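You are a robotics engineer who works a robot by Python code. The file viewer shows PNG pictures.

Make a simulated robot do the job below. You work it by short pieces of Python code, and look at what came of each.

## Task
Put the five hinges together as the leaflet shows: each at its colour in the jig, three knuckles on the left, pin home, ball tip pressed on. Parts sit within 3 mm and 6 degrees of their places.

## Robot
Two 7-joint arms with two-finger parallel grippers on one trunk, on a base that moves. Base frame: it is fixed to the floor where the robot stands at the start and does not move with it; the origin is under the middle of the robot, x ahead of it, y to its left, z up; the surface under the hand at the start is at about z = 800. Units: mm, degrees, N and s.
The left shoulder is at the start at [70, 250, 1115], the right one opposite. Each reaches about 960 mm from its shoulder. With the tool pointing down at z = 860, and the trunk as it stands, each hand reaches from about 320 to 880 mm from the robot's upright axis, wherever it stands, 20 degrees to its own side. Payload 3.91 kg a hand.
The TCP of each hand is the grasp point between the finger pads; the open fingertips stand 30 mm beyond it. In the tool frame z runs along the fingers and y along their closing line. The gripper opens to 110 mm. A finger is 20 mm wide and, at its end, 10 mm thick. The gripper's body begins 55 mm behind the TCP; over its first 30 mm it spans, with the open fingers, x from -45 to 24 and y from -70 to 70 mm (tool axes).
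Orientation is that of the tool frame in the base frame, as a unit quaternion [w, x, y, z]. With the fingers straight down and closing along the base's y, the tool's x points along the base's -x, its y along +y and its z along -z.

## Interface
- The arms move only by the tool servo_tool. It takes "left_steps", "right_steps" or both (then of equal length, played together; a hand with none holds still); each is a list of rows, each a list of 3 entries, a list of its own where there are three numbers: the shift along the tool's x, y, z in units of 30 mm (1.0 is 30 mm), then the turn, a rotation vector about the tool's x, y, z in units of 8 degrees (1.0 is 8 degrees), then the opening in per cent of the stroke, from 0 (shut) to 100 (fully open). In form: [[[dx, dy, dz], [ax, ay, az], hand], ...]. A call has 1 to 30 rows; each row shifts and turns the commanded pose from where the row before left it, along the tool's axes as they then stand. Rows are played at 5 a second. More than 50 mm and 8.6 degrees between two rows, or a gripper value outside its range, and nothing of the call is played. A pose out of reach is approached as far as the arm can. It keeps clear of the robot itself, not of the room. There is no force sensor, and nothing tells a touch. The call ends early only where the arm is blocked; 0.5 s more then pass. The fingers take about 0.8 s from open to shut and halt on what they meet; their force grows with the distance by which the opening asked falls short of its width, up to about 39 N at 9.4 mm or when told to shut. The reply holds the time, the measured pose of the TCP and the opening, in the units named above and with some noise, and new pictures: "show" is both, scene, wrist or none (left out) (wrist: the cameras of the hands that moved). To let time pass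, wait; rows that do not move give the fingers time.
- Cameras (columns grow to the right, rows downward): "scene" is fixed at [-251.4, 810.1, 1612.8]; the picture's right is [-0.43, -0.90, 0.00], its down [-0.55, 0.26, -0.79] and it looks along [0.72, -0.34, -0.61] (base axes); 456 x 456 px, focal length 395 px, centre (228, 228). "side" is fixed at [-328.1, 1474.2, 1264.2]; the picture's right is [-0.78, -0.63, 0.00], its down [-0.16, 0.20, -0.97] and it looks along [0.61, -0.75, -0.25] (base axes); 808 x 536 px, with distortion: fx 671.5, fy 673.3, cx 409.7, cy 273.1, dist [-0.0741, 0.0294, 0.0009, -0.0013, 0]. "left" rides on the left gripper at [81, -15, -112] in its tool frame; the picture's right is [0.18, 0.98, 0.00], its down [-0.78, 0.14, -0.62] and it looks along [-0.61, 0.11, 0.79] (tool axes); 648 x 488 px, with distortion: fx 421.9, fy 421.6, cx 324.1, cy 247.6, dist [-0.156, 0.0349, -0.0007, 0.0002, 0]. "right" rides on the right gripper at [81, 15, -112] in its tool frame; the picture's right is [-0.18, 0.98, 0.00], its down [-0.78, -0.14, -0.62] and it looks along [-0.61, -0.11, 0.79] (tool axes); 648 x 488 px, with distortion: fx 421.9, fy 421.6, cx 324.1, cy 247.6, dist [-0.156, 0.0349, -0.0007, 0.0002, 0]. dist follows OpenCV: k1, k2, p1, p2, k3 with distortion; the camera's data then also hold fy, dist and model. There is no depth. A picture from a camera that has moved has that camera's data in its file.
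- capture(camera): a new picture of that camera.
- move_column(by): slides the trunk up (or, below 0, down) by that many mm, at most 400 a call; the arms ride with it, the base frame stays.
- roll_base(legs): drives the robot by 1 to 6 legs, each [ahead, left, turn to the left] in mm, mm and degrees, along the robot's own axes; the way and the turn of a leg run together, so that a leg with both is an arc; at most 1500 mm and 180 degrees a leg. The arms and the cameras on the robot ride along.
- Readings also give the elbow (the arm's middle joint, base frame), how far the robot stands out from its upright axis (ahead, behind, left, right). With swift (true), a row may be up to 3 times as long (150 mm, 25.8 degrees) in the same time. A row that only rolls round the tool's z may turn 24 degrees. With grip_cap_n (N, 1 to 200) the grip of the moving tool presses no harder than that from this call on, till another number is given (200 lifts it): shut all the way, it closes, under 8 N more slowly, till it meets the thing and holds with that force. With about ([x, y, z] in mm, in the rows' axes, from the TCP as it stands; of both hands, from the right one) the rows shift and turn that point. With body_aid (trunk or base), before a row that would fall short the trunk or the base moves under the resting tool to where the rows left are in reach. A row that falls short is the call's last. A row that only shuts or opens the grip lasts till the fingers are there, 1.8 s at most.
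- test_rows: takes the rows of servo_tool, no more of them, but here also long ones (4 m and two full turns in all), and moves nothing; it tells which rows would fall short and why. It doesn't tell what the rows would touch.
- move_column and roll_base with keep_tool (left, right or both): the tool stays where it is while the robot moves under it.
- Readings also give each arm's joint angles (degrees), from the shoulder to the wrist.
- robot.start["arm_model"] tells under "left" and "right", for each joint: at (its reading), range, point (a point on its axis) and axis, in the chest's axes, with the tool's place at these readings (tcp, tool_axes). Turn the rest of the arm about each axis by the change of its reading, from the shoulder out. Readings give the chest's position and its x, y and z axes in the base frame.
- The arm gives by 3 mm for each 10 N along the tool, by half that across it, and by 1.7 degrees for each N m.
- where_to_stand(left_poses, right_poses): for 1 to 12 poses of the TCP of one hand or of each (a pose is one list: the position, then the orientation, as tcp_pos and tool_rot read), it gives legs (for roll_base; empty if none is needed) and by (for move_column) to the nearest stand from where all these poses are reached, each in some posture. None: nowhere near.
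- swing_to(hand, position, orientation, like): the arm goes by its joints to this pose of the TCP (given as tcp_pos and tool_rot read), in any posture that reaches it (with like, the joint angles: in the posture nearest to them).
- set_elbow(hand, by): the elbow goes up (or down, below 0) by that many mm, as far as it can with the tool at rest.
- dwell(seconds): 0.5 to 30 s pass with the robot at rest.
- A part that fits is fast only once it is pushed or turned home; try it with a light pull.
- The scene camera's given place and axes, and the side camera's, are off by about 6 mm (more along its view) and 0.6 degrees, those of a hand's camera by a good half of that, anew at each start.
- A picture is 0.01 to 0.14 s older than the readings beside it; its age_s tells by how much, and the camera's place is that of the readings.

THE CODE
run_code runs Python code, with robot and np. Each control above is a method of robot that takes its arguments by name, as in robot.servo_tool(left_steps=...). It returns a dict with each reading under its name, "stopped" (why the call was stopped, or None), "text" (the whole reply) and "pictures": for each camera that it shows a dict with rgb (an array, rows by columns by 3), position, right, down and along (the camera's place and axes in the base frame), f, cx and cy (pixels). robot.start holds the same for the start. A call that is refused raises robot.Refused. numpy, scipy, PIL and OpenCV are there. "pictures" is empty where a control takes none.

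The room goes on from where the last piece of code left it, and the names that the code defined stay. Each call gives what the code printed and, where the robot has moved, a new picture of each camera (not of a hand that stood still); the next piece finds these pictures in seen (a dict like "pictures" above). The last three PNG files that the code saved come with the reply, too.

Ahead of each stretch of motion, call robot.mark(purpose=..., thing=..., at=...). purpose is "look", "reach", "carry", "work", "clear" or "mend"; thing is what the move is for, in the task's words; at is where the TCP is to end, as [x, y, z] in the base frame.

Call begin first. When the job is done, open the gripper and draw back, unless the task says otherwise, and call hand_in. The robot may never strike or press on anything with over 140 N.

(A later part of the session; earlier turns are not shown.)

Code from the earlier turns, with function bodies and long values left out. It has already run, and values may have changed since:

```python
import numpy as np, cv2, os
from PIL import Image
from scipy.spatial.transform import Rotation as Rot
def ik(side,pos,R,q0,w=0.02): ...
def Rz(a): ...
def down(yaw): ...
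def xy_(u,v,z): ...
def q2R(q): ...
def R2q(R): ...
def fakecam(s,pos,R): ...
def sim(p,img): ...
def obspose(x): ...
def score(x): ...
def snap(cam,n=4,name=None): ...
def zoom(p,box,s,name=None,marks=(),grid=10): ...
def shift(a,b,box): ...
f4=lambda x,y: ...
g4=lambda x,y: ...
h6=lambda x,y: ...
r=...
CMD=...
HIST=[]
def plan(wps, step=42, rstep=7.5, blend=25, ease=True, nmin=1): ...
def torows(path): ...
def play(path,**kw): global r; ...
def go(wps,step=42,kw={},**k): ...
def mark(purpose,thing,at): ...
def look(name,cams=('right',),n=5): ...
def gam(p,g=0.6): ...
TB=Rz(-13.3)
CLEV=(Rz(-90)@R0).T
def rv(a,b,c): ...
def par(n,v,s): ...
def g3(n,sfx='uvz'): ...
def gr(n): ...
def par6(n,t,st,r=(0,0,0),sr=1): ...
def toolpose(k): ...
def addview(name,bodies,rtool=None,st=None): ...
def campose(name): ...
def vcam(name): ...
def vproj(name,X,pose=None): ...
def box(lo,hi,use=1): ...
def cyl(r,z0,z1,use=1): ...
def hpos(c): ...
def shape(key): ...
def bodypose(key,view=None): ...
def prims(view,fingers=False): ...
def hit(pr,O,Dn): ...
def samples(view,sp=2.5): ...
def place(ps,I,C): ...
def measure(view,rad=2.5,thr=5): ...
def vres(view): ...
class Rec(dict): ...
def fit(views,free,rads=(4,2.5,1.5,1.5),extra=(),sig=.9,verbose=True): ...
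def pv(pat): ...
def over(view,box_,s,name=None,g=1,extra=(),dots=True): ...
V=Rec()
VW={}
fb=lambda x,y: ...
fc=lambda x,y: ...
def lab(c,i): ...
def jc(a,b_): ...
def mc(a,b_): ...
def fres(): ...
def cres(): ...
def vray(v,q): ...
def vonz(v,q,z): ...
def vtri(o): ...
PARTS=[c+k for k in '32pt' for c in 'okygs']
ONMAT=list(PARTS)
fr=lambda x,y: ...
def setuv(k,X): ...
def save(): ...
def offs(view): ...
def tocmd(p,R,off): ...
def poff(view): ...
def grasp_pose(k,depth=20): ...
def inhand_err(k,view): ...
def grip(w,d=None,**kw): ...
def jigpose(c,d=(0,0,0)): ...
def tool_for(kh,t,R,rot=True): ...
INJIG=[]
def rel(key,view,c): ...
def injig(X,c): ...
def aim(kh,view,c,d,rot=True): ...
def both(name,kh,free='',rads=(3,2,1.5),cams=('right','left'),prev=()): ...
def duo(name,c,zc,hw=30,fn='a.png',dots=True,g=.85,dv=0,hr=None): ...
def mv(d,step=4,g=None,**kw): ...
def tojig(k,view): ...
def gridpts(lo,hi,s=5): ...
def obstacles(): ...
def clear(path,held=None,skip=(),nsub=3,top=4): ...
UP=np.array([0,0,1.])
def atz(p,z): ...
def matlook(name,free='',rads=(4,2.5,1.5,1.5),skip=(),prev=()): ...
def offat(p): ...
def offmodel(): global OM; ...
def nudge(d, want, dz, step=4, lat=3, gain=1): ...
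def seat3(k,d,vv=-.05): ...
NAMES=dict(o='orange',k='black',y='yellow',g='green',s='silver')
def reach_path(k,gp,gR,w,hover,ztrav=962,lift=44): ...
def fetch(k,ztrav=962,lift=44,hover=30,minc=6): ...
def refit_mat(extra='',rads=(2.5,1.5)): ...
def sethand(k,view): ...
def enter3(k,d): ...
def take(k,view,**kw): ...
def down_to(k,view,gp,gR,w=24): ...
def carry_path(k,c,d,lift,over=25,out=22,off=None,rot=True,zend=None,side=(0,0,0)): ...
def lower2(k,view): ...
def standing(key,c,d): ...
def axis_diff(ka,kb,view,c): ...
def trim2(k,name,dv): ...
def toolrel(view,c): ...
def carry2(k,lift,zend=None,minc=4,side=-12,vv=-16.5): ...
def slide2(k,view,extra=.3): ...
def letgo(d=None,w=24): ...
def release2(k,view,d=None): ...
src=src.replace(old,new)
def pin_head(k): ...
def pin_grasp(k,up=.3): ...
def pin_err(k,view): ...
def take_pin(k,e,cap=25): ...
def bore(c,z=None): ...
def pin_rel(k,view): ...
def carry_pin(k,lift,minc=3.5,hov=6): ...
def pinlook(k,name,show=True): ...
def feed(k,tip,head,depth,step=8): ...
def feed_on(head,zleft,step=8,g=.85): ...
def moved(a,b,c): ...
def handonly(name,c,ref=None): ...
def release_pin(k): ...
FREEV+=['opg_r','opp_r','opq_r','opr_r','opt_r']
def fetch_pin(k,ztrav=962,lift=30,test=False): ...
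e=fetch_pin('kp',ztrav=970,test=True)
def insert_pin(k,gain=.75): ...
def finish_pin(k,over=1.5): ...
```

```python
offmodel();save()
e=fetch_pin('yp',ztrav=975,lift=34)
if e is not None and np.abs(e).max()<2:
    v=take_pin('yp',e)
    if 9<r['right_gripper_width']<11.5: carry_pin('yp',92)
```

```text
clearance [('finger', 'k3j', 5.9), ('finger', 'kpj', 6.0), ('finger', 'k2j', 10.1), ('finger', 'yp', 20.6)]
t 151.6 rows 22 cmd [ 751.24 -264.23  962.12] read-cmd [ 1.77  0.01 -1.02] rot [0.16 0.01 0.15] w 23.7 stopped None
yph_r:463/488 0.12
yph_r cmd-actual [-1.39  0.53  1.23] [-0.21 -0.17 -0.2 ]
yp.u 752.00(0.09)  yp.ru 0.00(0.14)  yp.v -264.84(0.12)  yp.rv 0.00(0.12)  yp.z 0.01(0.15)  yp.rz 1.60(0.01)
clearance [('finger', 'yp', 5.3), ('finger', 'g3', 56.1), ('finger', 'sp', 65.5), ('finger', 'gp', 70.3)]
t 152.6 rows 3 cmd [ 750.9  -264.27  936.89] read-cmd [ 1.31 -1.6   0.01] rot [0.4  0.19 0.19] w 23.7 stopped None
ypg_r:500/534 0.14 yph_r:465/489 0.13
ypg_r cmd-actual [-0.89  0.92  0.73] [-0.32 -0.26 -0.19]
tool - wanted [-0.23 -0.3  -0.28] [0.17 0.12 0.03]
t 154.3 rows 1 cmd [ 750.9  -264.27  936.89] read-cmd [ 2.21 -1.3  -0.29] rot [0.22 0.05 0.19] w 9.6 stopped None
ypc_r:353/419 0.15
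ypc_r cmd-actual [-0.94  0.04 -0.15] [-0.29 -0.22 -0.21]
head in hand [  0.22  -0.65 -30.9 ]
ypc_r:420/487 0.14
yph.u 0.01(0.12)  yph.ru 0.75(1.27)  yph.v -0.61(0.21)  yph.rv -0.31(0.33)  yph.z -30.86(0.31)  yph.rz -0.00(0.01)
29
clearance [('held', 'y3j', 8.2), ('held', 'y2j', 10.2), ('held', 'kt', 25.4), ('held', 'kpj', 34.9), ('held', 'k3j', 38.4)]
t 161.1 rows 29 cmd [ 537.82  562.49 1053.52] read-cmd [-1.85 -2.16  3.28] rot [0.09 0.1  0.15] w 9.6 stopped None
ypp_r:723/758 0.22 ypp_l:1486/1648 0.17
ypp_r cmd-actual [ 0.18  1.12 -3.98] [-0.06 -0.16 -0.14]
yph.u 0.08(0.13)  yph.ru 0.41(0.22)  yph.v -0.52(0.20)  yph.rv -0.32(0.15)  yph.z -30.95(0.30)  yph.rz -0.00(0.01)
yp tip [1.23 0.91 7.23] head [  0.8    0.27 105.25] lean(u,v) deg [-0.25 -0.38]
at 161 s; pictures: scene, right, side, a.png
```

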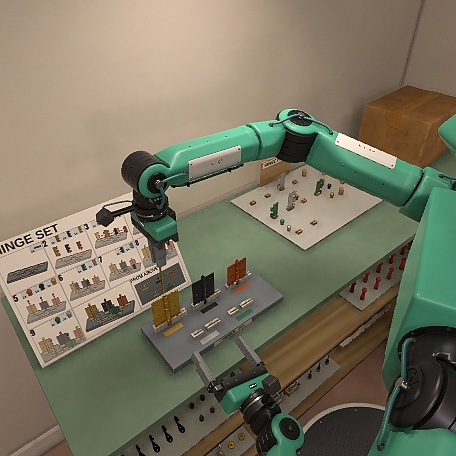

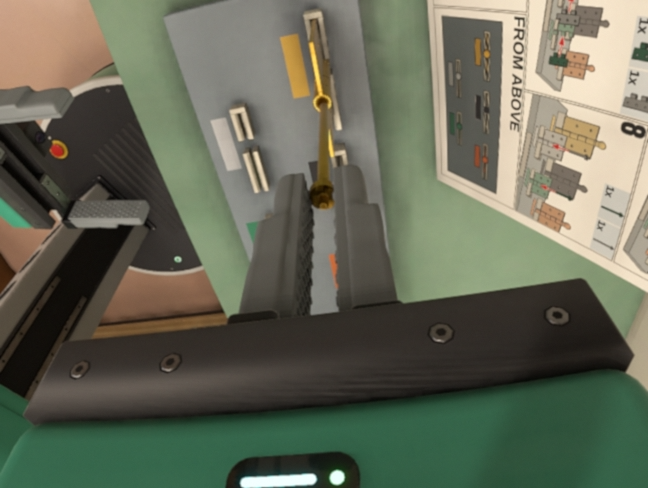

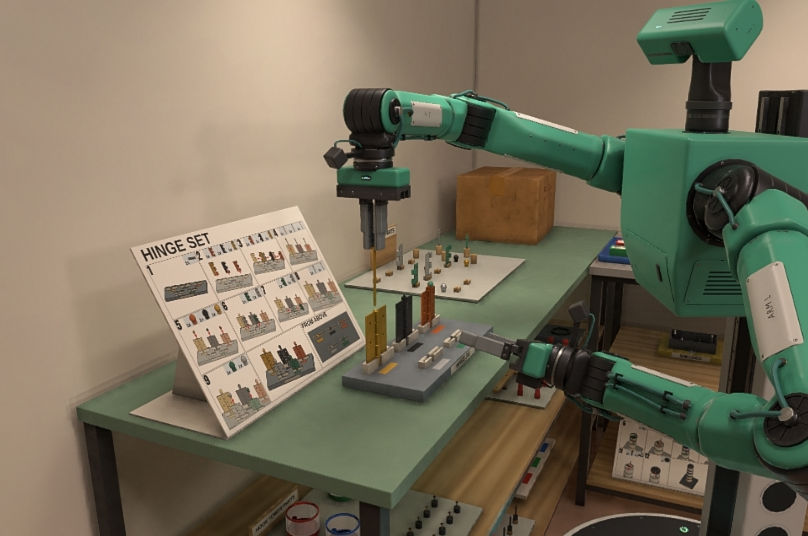

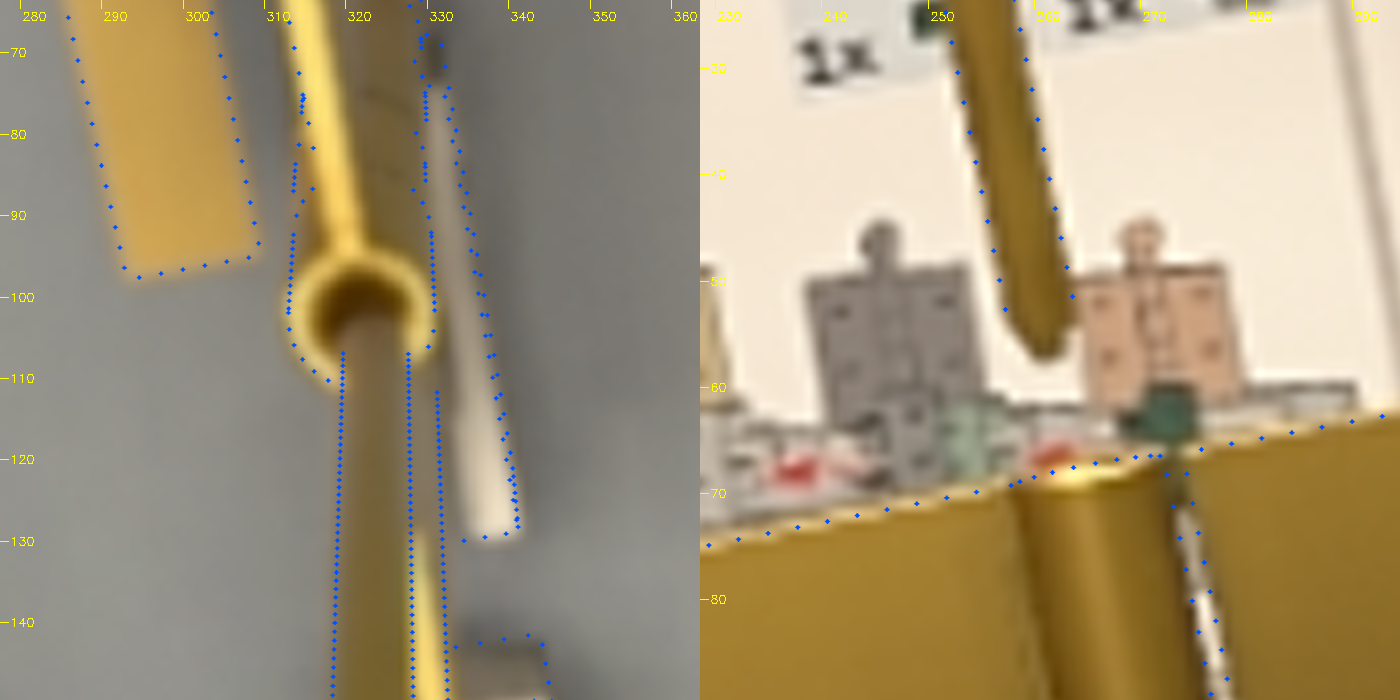

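```python
def insert_pin(k,gain=.8):
    c=k[0];tip,head=pin_rel(k,k+'p_r');g=np.array([gain,gain,1]);mark('work',NAMES[c]+' pin',CMD['p']-UP*head[2])
    dep=V['H.'+c]*.5
    feed(k,tip*g,head*g,dep);tip,head=pinlook(k,k+'q',show=False)
    if abs(tip[2]+dep)>2.6 or np.abs(head[:2]).max()>2.5: duo(k+'q',c,V['H.'+c]+8,26);return
    return finish_pin(k)
ok=insert_pin('yp')
```

```text
yp tip [1.23 0.91 7.23] head [  0.8    0.27 105.25] lean(u,v) deg [-0.25 -0.38]
t 163.3 rows 10 cmd [537.   561.98 996.28] read-cmd [-1.01 -0.73  2.12] rot [0.04 0.35 0.06] w 9.6 stopped None
ypq_r:663/713 0.25 ypq_l:1514/1654 0.18
ypq_r cmd-actual [ 0.23  0.94 -2.57] [ 0.   -0.29 -0.1 ]
yph.u 0.12(0.14)  yph.ru 0.52(0.39)  yph.v -0.50(0.18)  yph.rv -0.26(0.32)  yph.z -30.86(0.31)  yph.rz -0.00(0.01)
yp tip [  0.2    0.64 -51.34] head [ 0.08 -0.09 46.67] lean(u,v) deg [-0.07 -0.42]
yp tip [  0.2    0.64 -51.34] head [ 0.08 -0.09 46.67] lean(u,v) deg [-0.07 -0.42]
t 165.1 rows 8 cmd [536.93 562.06 948.11] read-cmd [-0.26 -2.71  3.89] rot [0.16 0.01 0.15] w 9.6 stopped None
ypr_r:641/700 0.24 ypr_l:1468/1601 0.19
ypr_r cmd-actual [ 0.11  2.   -4.53] [-0.12 -0.08 -0.18]
yph.u 0.09(0.19)  yph.ru -0.17(1.10)  yph.v -0.55(0.25)  yph.rv -0.02(1.41)  yph.z -30.95(0.32)  yph.rz -0.00(0.01)
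yp tip [  0.28  -1.01 -97.67] head [ 0.23 -0.76  0.34] lean(u,v) deg [-0.03  0.15]
t 165.8 rows 1 cmd [536.93 562.06 948.11] read-cmd [-0.1  -2.03  1.79] rot [0.16 0.01 0.15] w 23.8 stopped None
ypt_r:839/939 0.23 ypt_l:1455/1594 0.18
ypt_r cmd-actual [-0.47  2.15 -1.9 ] [-0.08 -0.06 -0.17]
head from the bore top [ 0.12 -0.22  0.13]
y3j from its place [ 0.19 -0.13  0.25] tilt/turn [ 0.01 -0.05  0.08]
y2j from its place [ 0.35 -0.37  0.25] tilt/turn [ 0.01 -0.11 -0.06]
at 166 s; pictures: scene, right, side, a.png
```

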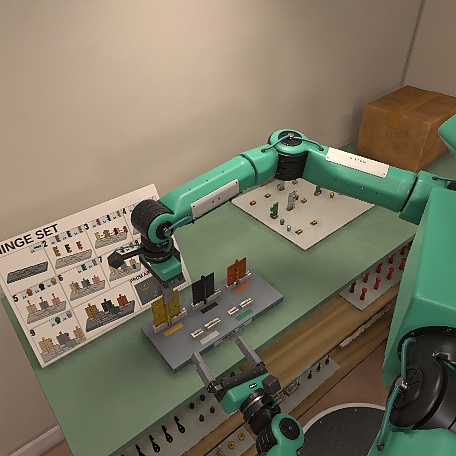

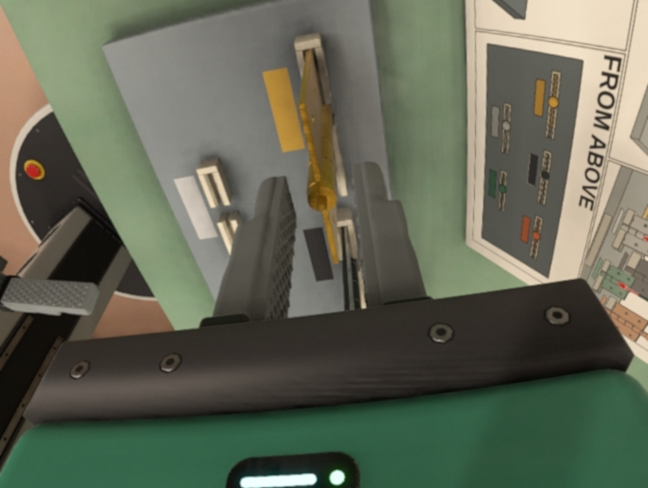

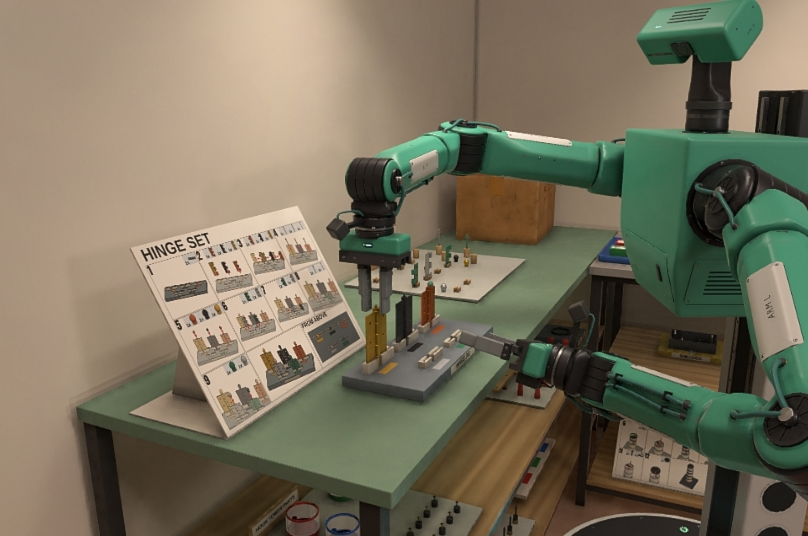

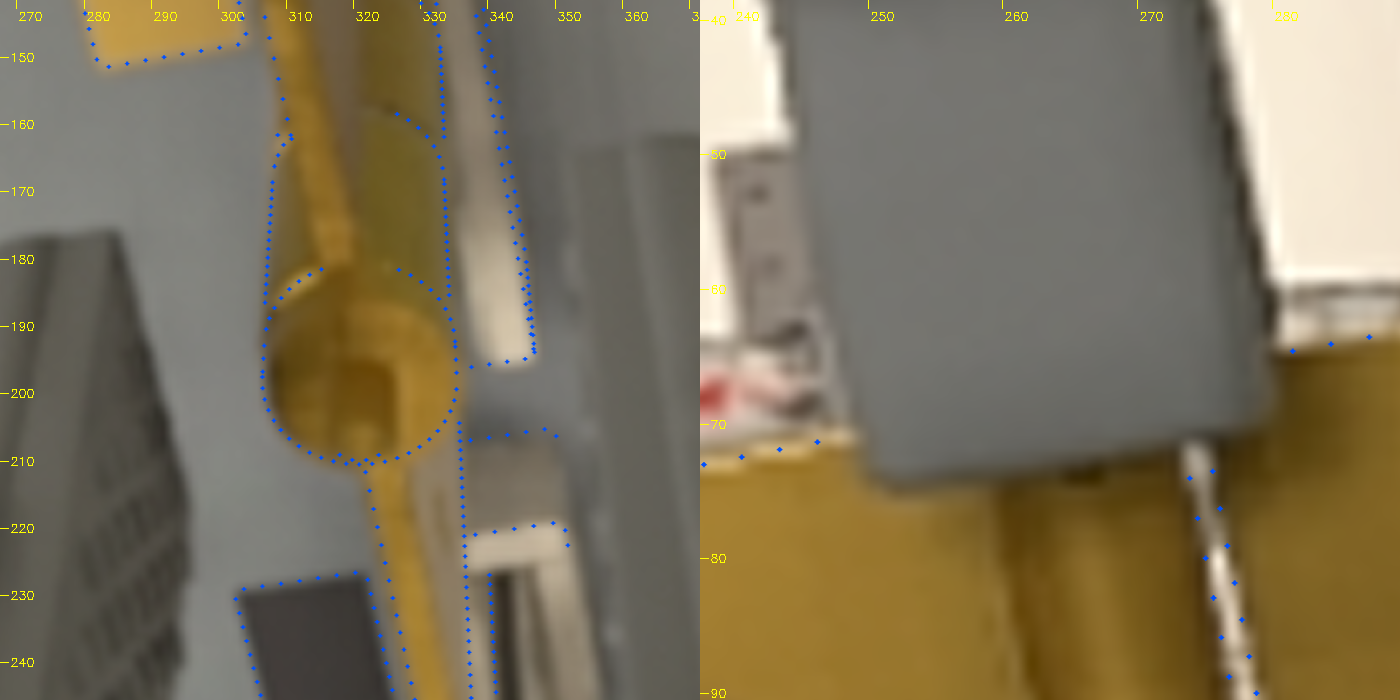

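```python
old="    c,k=key[0],key[1];H=V['H.'+c]"
new="""    if key[2:]=='x':
        s=1 if key[1]=='3' else -1
        return [box((q*V['hold.w0'],s*V['hold.b0'],0),(q*V['hold.w1'],s*(V['W.'+key[0]]-V['hold.b1']),V['hold.h']),4) for q in(-1,1)]
"""+old
assert old in src;src=src.replace(old,new)
old="    t=g3(key);R=gr(key)\n";assert old in src
src=src.replace(old,"    if key[2:]=='x': key=key[:2]\n"+old);exec(src)
for n,v in dict(w0=1.5,w1=6,b0=9,b1=4,h=8).items(): par('hold.'+n,v,3)
hv=['o2g_r','o2h_r','y2g_r','y2h_r','k2h_r']
for v in hv: VW[v]['bodies'].append('y3x')
fit(hv,'hold.*',rads=(4,3,2,1.5));pv('hold.*')
ims=[]
for v in hv[:4]:
    q=vproj(v,bodypose('y3')[0]+[12,24,6]);ims.append(over(v,(int(q[0])-50,int(q[1])-45,int(q[0])+50,int(q[1])+45),3.8))
Image.fromarray(np.hstack(ims)).save('a.png');pv('?t.[uv] t.* y3.[uv]')
```

```text
o2g_r:505/530 0.17 o2h_r:420/435 0.21 y2g_r:584/627 0.23 y2h_r:596/622 0.20 k2h_r:552/577 0.18
hold.w0 1.54(0.16)  hold.w1 6.59(0.08)  hold.b0 10.91(0.22)  hold.b1 5.31(0.15)  hold.h 9.83(0.29)
t.rn 5.57(0.05)  t.hn 9.00(1.50)  t.zb 12.62(0.10)  t.rb 7.51(0.03)  y3.u 713.36(0.07)  y3.v -141.69(0.08)  ot.u 740.48(0.08)  ot.v -111.75(0.09)  kt.u 716.17(0.11)  kt.v -265.57(0.12)  yt.u 667.80(0.12)  yt.v -223.02(0.12)  gt.u 665.50(0.07)  gt.v 36.36(0.07)  st.u 627.41(0.11)  st.v 42.93(0.09)
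at 166 s; pictures: a.png
```

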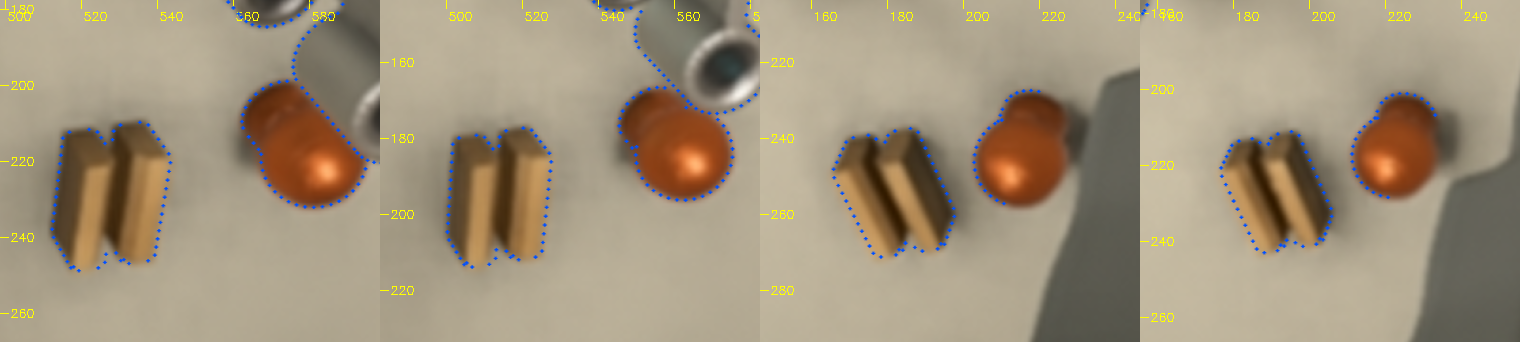

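```python
old="    if k=='t': return [cyl(V['t.rn'],0,V['t.hn'],5),('sph',np.array([0,0,V['t.zb']]),np.ones(3)*V['t.rb'],1)]"
new="""    if k=='t':
        z=0 if len(key)==2 else -V['t.zb']
        return [cyl(V['t.rn'],z,z+V['t.hn'],5),('sph',np.array([0,0,z+V['t.zb']]),np.ones(3)*V['t.rb'],1)]"""
assert old in src;src=src.replace(old,new);exec(src)
_obs=obstacles
def obstacles():
    o=[x for x in _obs() if not(x[0].endswith('_hold') and x[0][1] in '23')]
    for key in PARTS:
        if key[1] in '23':
            t,R=bodypose(key)
            for ty,c,d,use in shape(key+'x'): o.append((key+'_hold',ty,t+R@c,R,d))
    return o
def matlook(name,free='',rads=(4,2.5,1.5,1.5),skip=(),prev=()):
    look(name,('right',));v=name+'_r';addview(v,['mat']+[k for k in ONMAT if k not in skip]+[k+'x' for k in PARTS if k[1] in '23' and k not in ONMAT])
    fit([v],'T%s.*'%v,rads=(4,2.5),verbose=False);fit([v]+list(prev),'T%s.* '%v+free,rads=rads);poff(v);return v
YAWT=dict(o=-45,k=-30,y=0,g=0,s=-35)
def ball(k): return bodypose(k)[0]+[0,0,V['t.zb']]
def tip_grasp(k): return bodypose(k)[0]+[0,0,37.5],Rz(V['jig.rz']+YAWT[k[0]])@CLEV.T
def tip_err(k,view):
    p,R=toolpose(view);gp,gR=tip_grasp(k);e=p-gp;print('tool - wanted',e,Rot.from_matrix(R@gR.T).as_rotvec(degrees=True));return e
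def tip_reach(k,ztrav,lift,hover=30,w=25):
    gp,gR=tip_grasp(k);cp,cR=tocmd(gp,gR,offat(gp));p0=CMD['p'];h=cp+UP*hover
    a=p0+UP*lift;e=atz(h,ztrav);m=a+(e-a)*.35;m[2]=max(ztrav,a[2])
    return plan([(a,None,None,22),(m,None,None,42),(e,cR,w,42),(h+UP*12,cR,w,28),(h,cR,w,12)]),cp
offmodel()
path,cp=tip_reach('ot',930,34);print(len(path));clear(path,top=6)
c0=dict(CMD);CMD['p'],CMD['R'],CMD['g']=path[-1];clear(plan([(cp,None,None,12)]),skip=('mat',),top=6);CMD.update(c0)
```

```text
22
clearance [('finger', 'ypj', 6.3), ('finger', 'y3j', 7.0), ('finger', 'y2j', 11.0), ('finger', 's3', 18.8), ('finger', 'ot', 21.2), ('finger', 'y3_hold', 28.9)]
clearance [('finger', 'y3_hold', 4.2), ('finger', 'ot', 4.5), ('finger', 's3', 18.7), ('body', 's3', 23.5), ('body', 's2', 32.2), ('finger', 's3_hold', 37.8)]
at 166 s; pictures: none, as the robot has not moved
```

```python
def fetch_tip(k,ztrav=930,lift=34,w=25):
    path,cp=tip_reach(k,ztrav,lift,w=w)
    if clear(path)<5.5: return None
    mark('reach',NAMES[k[0]]+' ball tip',cp);play(path);v=matlook(k+'h',free=k+'.u '+k+'.v');pv(k+'.[uv]')
    gp,gR=tip_grasp(k);path=down_to(k,v,gp,gR,w)
    if clear(path,skip=('mat',))<2.8: return None
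    play(path);v=matlook(k+'g',free=k+'.[uv]',prev=[v]);FREEV.append(v)
    Image.fromarray(np.hstack([over(v,(260,130,390,250),5.5),over(v,(260,130,390,250),5.5,dots=False,g=.8)])).save('a.png')
    return tip_err(k,v)
e=fetch_tip('ot')
```

```text
clearance [('finger', 'ypj', 6.3), ('finger', 'y3j', 7.0), ('finger', 'y2j', 11.0), ('finger', 's3', 18.8)]
t 171.4 rows 22 cmd [ 739.85 -111.37  874.92] read-cmd [ 0.05 -0.55  1.98] rot [0.29 0.28 0.33] w 23.8 stopped None
oth_r:578/670 0.24
oth_r cmd-actual [-0.71  0.19 -1.62] [-0.33 -0.24 -0.29]
ot.u 740.70(0.14)  ot.v -111.74(0.14)
clearance [('finger', 'y3_hold', 4.2), ('finger', 'ot', 4.6), ('finger', 's3', 18.8), ('body', 's3', 22.9)]
t 172.6 rows 4 cmd [ 740.04 -111.46  844.44] read-cmd [ 0.51  0.11 -0.54] rot [ 0.02 -0.   -0.1 ] w 23.8 stopped None
otg_r:671/765 0.24 oth_r:580/672 0.25
otg_r cmd-actual [-0.51 -0.1   1.02] [-0.15 -0.03  0.02]
tool - wanted [-0.26  0.44 -2.17] [-0.07 -0.14 -0.23]
at 173 s; pictures: scene, right, side, a.png
```

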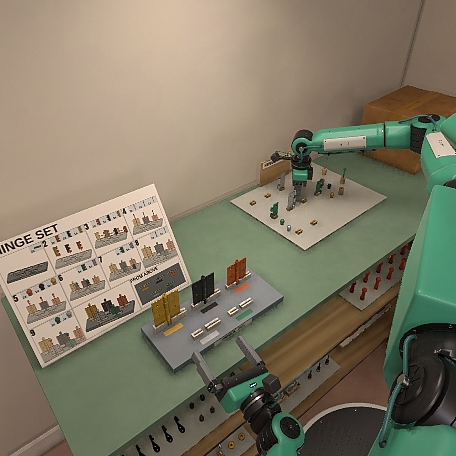

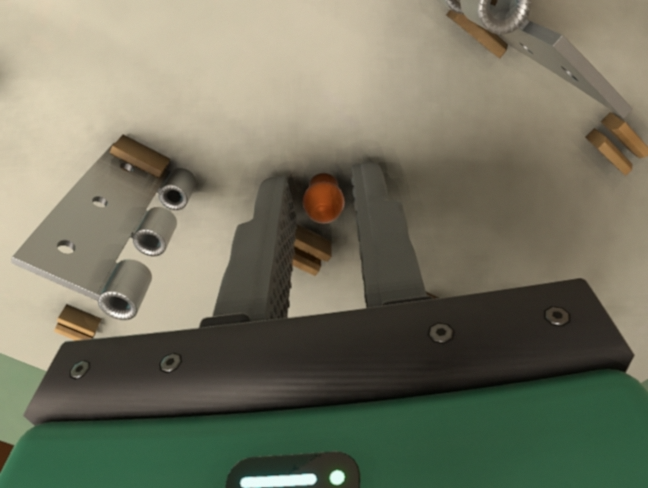

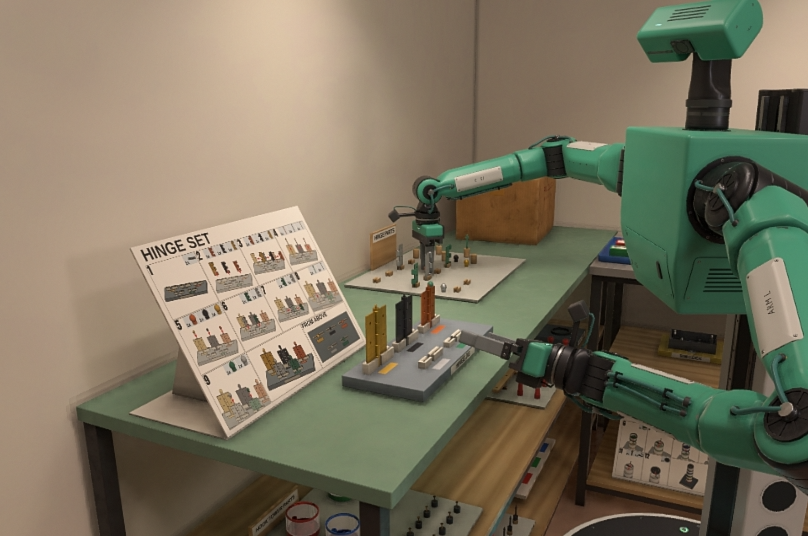

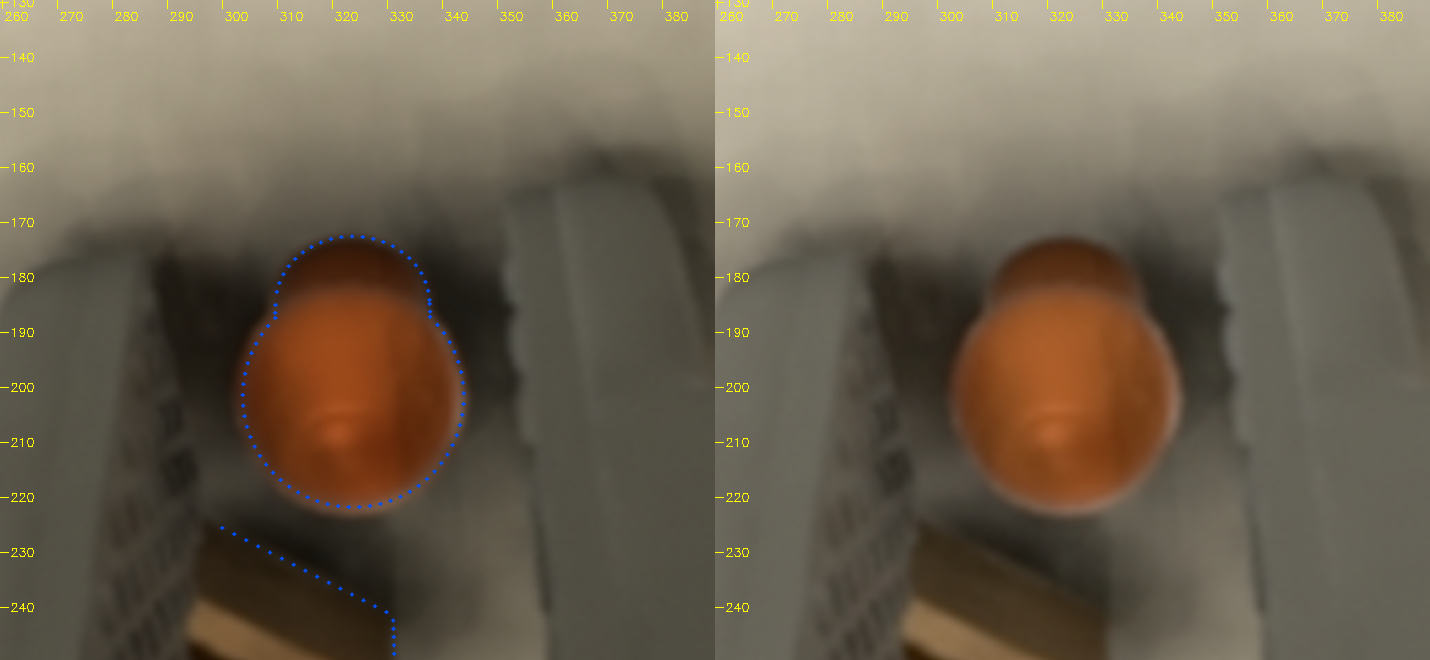

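```python
def take_tip(k,e):
    c=np.array([.8,.8,.7])*-e
    grip(0,tuple(c) if np.abs(c).max()>.5 else None,grip_cap_n=200)
    v=matlook(k+'c',skip=(k,));p,Rt=toolpose(v);F=Rt@CLEV;d=F.T@(ball(k)-p);print('ball in hand',d)
    par6(k+'h',(.1,d[1],d[2]),(.2,.6,.5),r=(0,0,0),sr=(3,2,.01));VW[v]['bodies'].append(k+'h');ONMAT.remove(k)
    fit([v],k+'h.*',rads=(2.5,1.5));pv(k+'h.*');return v
v=take_tip('ot',e)
Image.fromarray(np.hstack([over(v,(260,130,390,250),5.5),over(v,(260,130,390,250),5.5,dots=False,g=.7)])).save('a.png')
```

```text
t 173.3 rows 2 cmd [ 740.24 -111.81  845.96] read-cmd [0.55 0.2  1.34] rot [ 0.02 -0.   -0.1 ] w 13.5 stopped None
otc_r:559/674 0.29
otc_r cmd-actual [-0.8  -0.25  0.16] [-0.13 -0.06  0.05]
ball in hand [ -0.06  -0.35 -25.1 ]
otc_r:596/711 0.27
oth.u 0.07(0.17)  oth.ru -0.76(1.41)  oth.v -0.19(0.32)  oth.rv 0.62(1.68)  oth.z -25.17(0.43)  oth.rz -0.00(0.01)
at 173 s; pictures: scene, right, side, a.png
```

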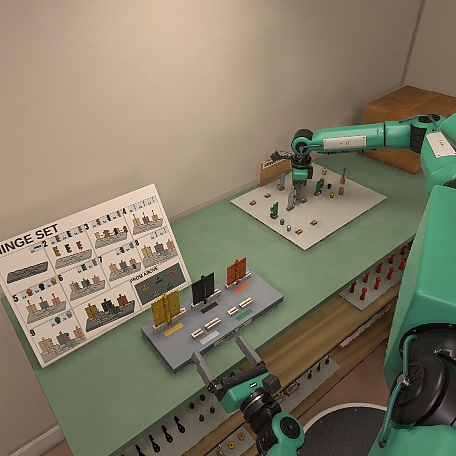

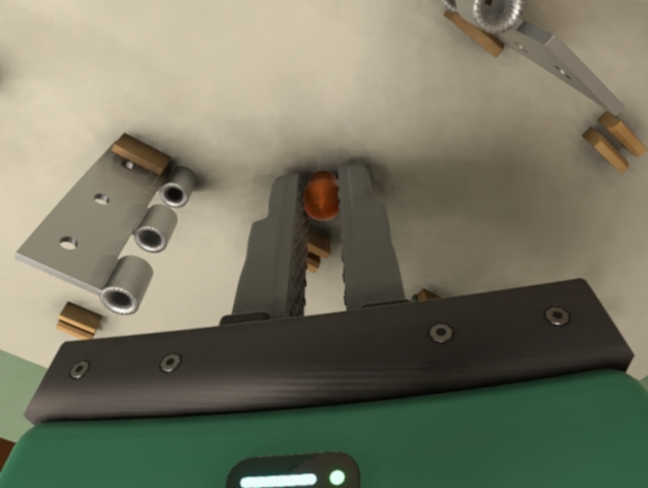

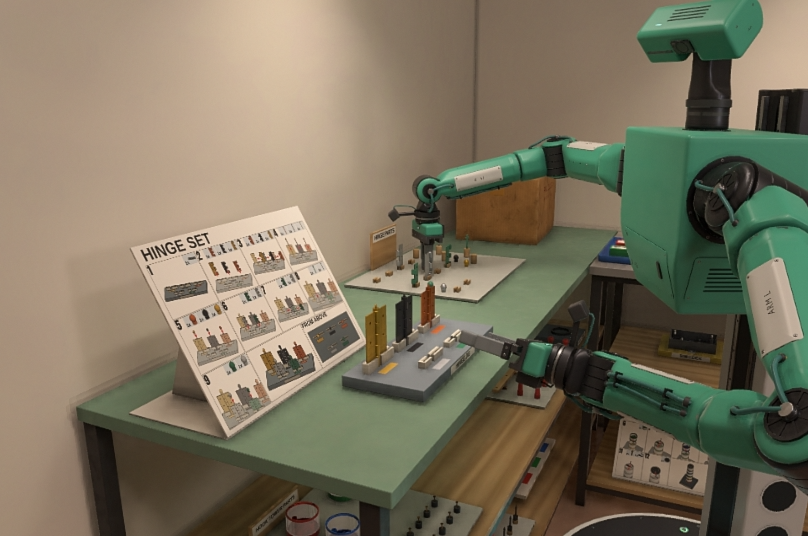

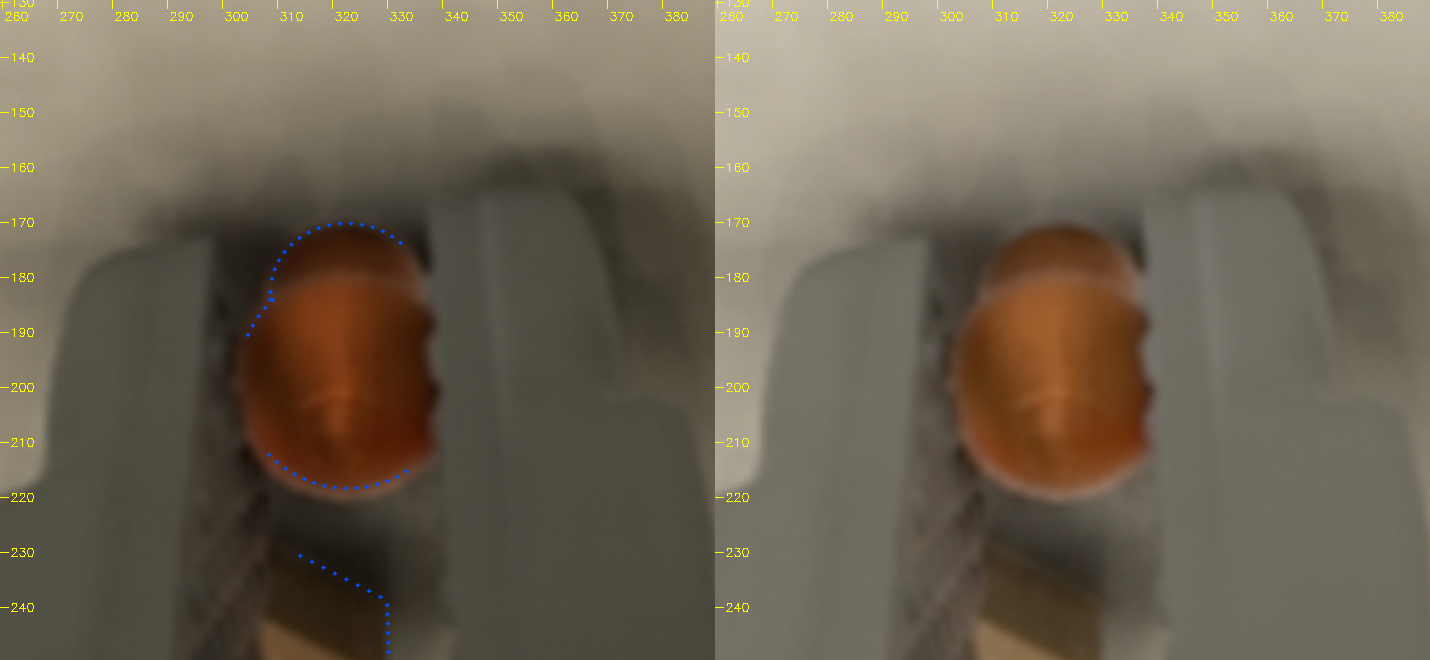

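```python
def headtop(c):
    t,R=bodypose(c+'pj');return t+R[:,2]*V['p.hh']
def tip_rel(k,view):
    c=k[0];t,R=bodypose(k+'h',view);J=gr('jig').T;b0=headtop(c)
    bot=J@(t-R[:,2]*V['t.zb']-b0);cen=J@(t-b0);print(k,'socket',bot,'ball',cen,'lean(u,v)',np.degrees((J@R[:,2])[:2]));return bot,cen
def tiplook(k,name,show=True,free=''):
    c=k[0];look(name,('right','left'));bd=['jig']+INJIG+[k+'h']
    addview(name+'_r',bd,st=1.);addview(name+'_l',bd,rtool=name+'_r',st=1.);vs=[name+'_r',name+'_l']
    fit(vs,'T%s_?.*'%name,rads=(4,2.5),verbose=False)
    fit(vs,'T%s_?.* %sh.* %s3j.* %s2j.* %spj.* '%(name,k,c,c,c)+free,rads=(2.5,1.5,1.5));poff(name+'_r');pv(k+'h.*')
    o=tip_rel(k,name+'_r')
    if show: duo(name,c,V['H.'+c]+12,20)
    return o
def carry_tip(k,lift,hov=4,minc=3,zend=None):
    c=k[0];d=injig(headtop(c),c)+[0,0,V['p.hs']+hov+V['t.zb']]
    path,cp=carry_path(k,c,d,lift,over=18,out=14,off=offat(jigpose(c,d+[0,0,25])[0]),rot=False,zend=zend);print(len(path))
    if clear(path,k+'h',skip=('mat',),top=5)<minc: return None,None
    mark('carry',NAMES[c]+' ball tip',cp-UP*(hov+V['p.hs']));play(path)
    return tiplook(k,k+'p',free='p.hs p.rs')
bot,cen=carry_tip('ot',92);pv('p.hs p.rs')
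```

```text
20
clearance [('held', 'opj', 3.9), ('finger', 'y3_hold', 6.7), ('held', 'y3_hold', 10.2), ('finger', 'opj', 11.7), ('held', 'o3j', 13.3)]
t 178.4 rows 20 cmd [537.94 341.14 950.72] read-cmd [-0.31 -2.44  3.58] rot [-0.08 -0.04 -0.1 ] w 13.5 stopped None
otp_r:648/699 0.19 otp_l:1532/1643 0.18
otp_r cmd-actual [-0.56  1.29 -2.92] [0.07 0.05 0.09]
oth.u -0.05(0.14)  oth.ru 2.94(1.35)  oth.v -0.09(0.23)  oth.rv 0.33(1.06)  oth.z -24.44(0.30)  oth.rz 0.00(0.01)
ot socket [ 0.72  0.54 11.37] ball [ 0.76 -0.07 23.97] lean(u,v) [ 0.18 -2.77]
p.rs 1.93(0.20)  p.hs 5.97(0.25)
at 178 s; pictures: scene, right, side, a.png
```

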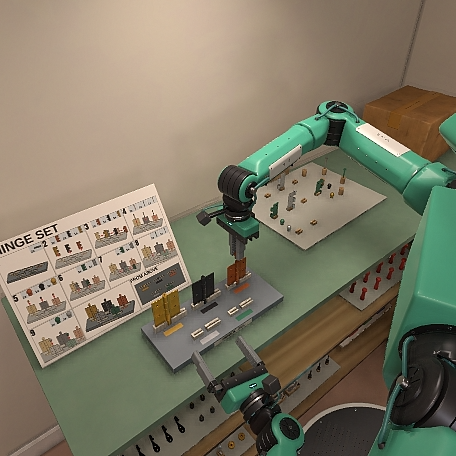

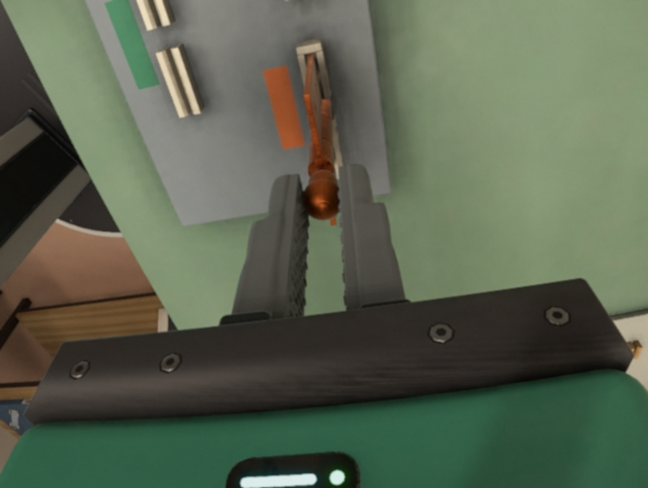

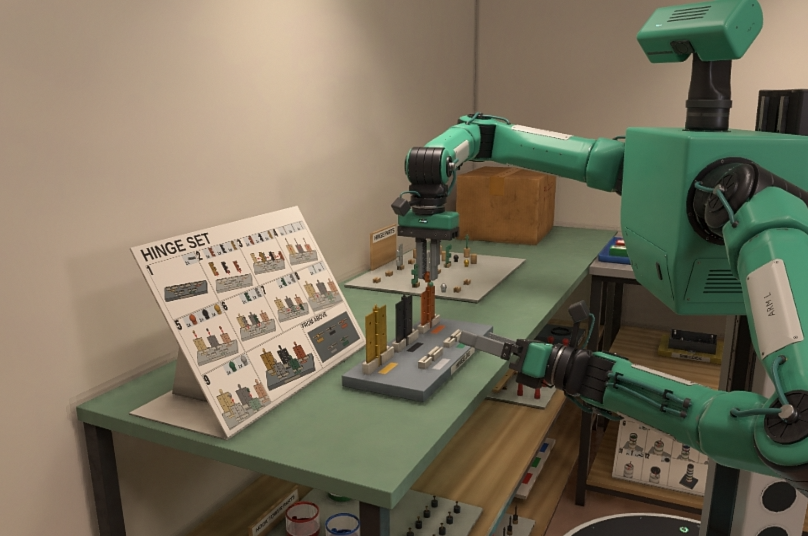

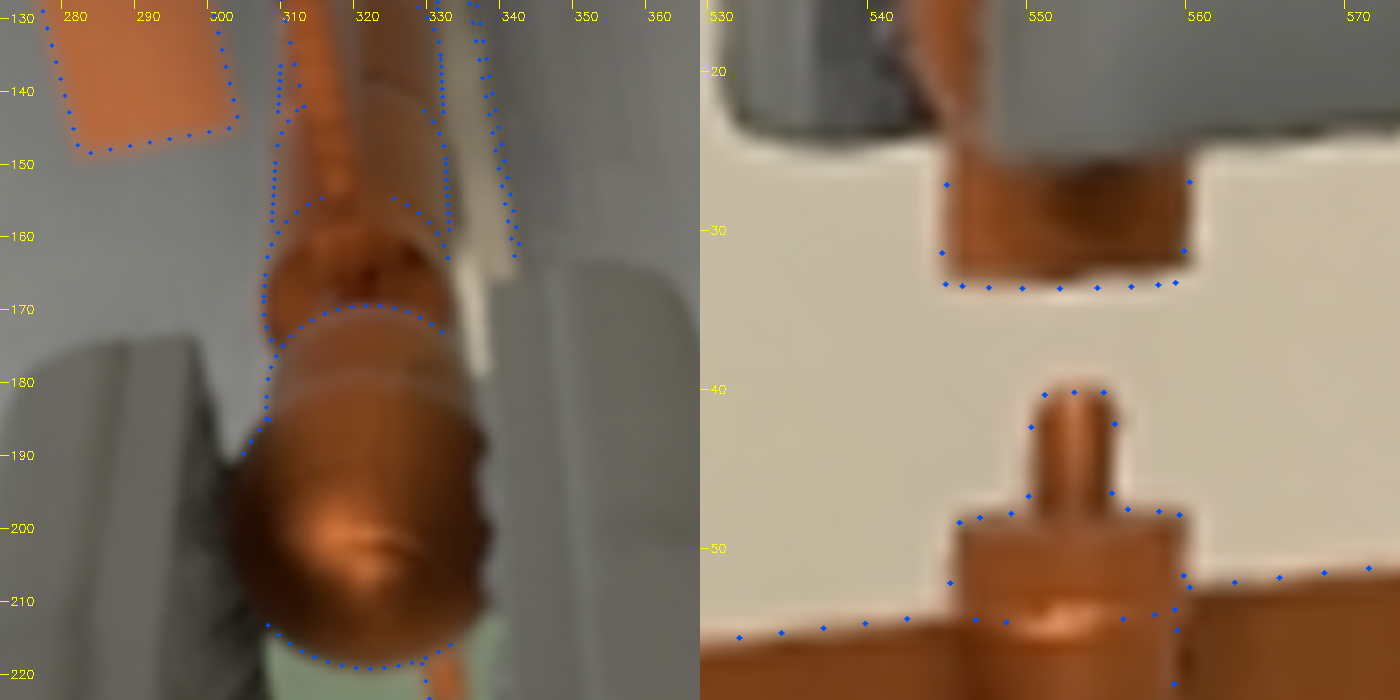

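```python
par('p.hs',6,.1);par('p.rs',2,.1)
par('oth.ru',0,.7);par('oth.rv',0,.5)
fit(['otp_r','otp_l'],'Totp_?.* oth.* opj.* t.zb t.rn',rads=(1.5,1.5));pv('oth.* t.*');bot,cen=tip_rel('ot','otp_r')
def tip_on(k,bot,zt,gain=.85):
    M=TB.T@gr('jig');p0=CMD['p'].copy();l=np.array([-bot[0]*gain,-bot[1]*gain,0])
    mark('work',NAMES[k[0]]+' ball tip',p0-UP*bot[2])
    go([(p0+M@(l-[0,0,max(.5,bot[2]-8)]),None,None,2.5),(p0+M@(l-[0,0,bot[2]-zt]),None,None,2.5)])
tip_on('ot',bot,3);bot,cen=tiplook('ot','otq')
```

```text
otp_r:648/700 0.19 otp_l:1530/1643 0.17
t.rn 5.89(0.22)  t.hn 9.00(1.50)  t.zb 12.12(0.45)  t.rb 7.51(0.03)  oth.u -0.03(0.13)  oth.ru 0.14(0.68)  oth.v -0.11(0.25)  oth.rv -0.04(0.48)  oth.z -24.50(0.36)  oth.rz -0.00(0.01)
ot socket [ 0.84 -0.04 11.72] ball [ 0.81 -0.03 23.84] lean(u,v) [-0.17  0.04]
t 179.5 rows 5 cmd [537.23 341.17 942.  ] read-cmd [ 0.   -1.14  2.  ] rot [-0.15  0.05 -0.1 ] w 13.5 stopped None
otq_r:672/716 0.20 otq_l:1511/1635 0.17
otq_r cmd-actual [-0.43  1.52 -3.09] [ 0.18 -0.05  0.07]
oth.u -0.02(0.12)  oth.ru 0.22(0.64)  oth.v 0.03(0.20)  oth.rv -0.03(0.46)  oth.z -24.42(0.29)  oth.rz -0.00(0.01)
ot socket [-0.14 -0.22  3.21] ball [-0.16 -0.21 15.33] lean(u,v) [-0.08  0.06]
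at 180 s; pictures: scene, right, side, a.png
```

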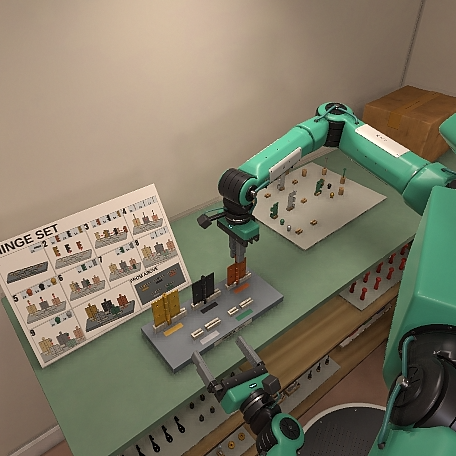

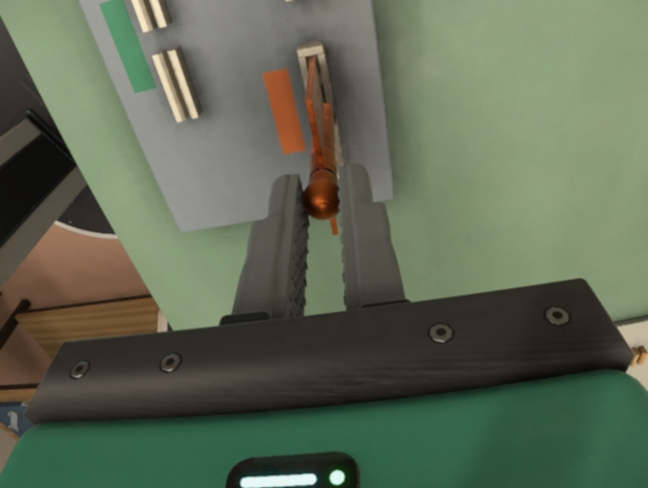

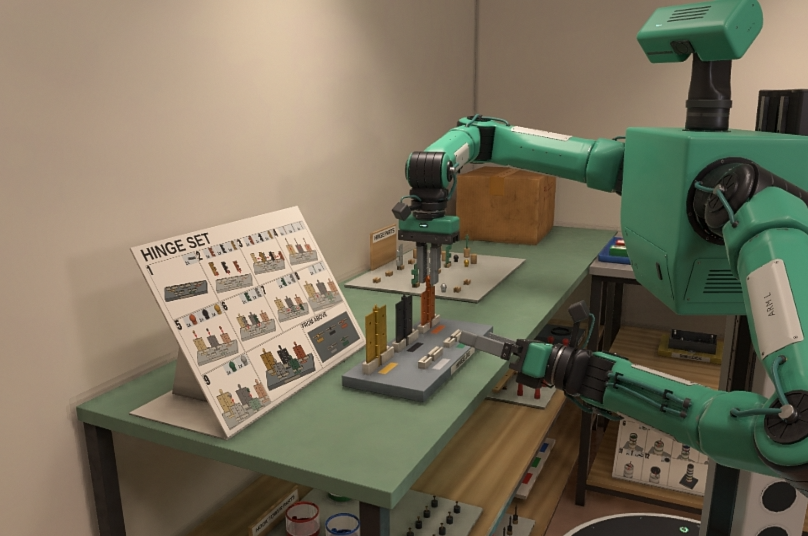

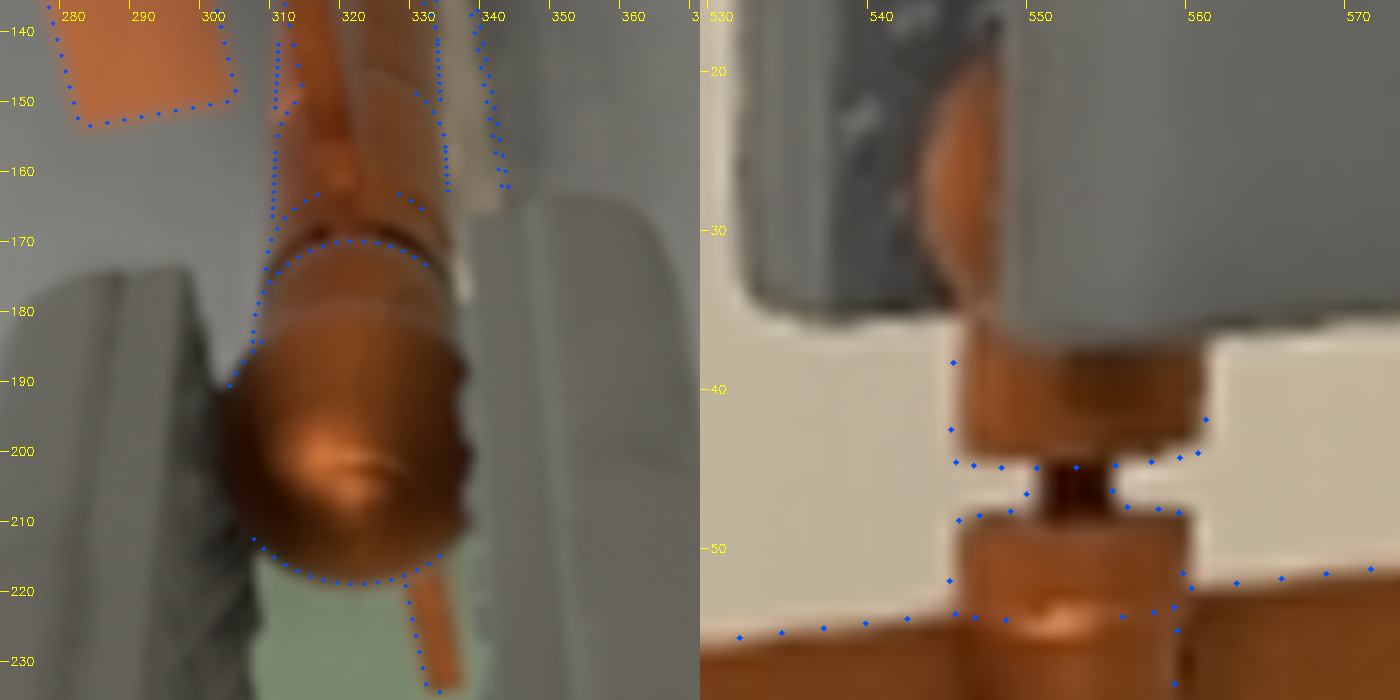

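```python
ZH=CMD['p']-UP*bot[2]   # commanded place at which the socket just meets the head
go([(ZH-UP*7.5,None,None,2.5)]);bot,cen=tiplook('ot','otr');duo('otr','o',90,16,dots=False)
```

```text
t 181.0 rows 6 cmd [537.23 341.17 931.29] read-cmd [ 0.27 -2.64 11.21] rot [ 0.31 -0.16  0.06] w 13.5 stopped None
otr_r:668/719 0.16 otr_l:1497/1624 0.17
otr_r cmd-actual [ -0.08   1.78 -10.56] [-0.24  0.21  0.05]
oth.u -0.07(0.13)  oth.ru 0.06(0.68)  oth.v -0.28(0.27)  oth.rv -0.01(0.47)  oth.z -24.78(0.39)  oth.rz -0.00(0.01)
ot socket [-0.31 -0.73 -0.28] ball [-0.37 -0.77 11.84] lean(u,v) [-0.32 -0.2 ]
at 181 s; pictures: scene, right, side, a.png
```

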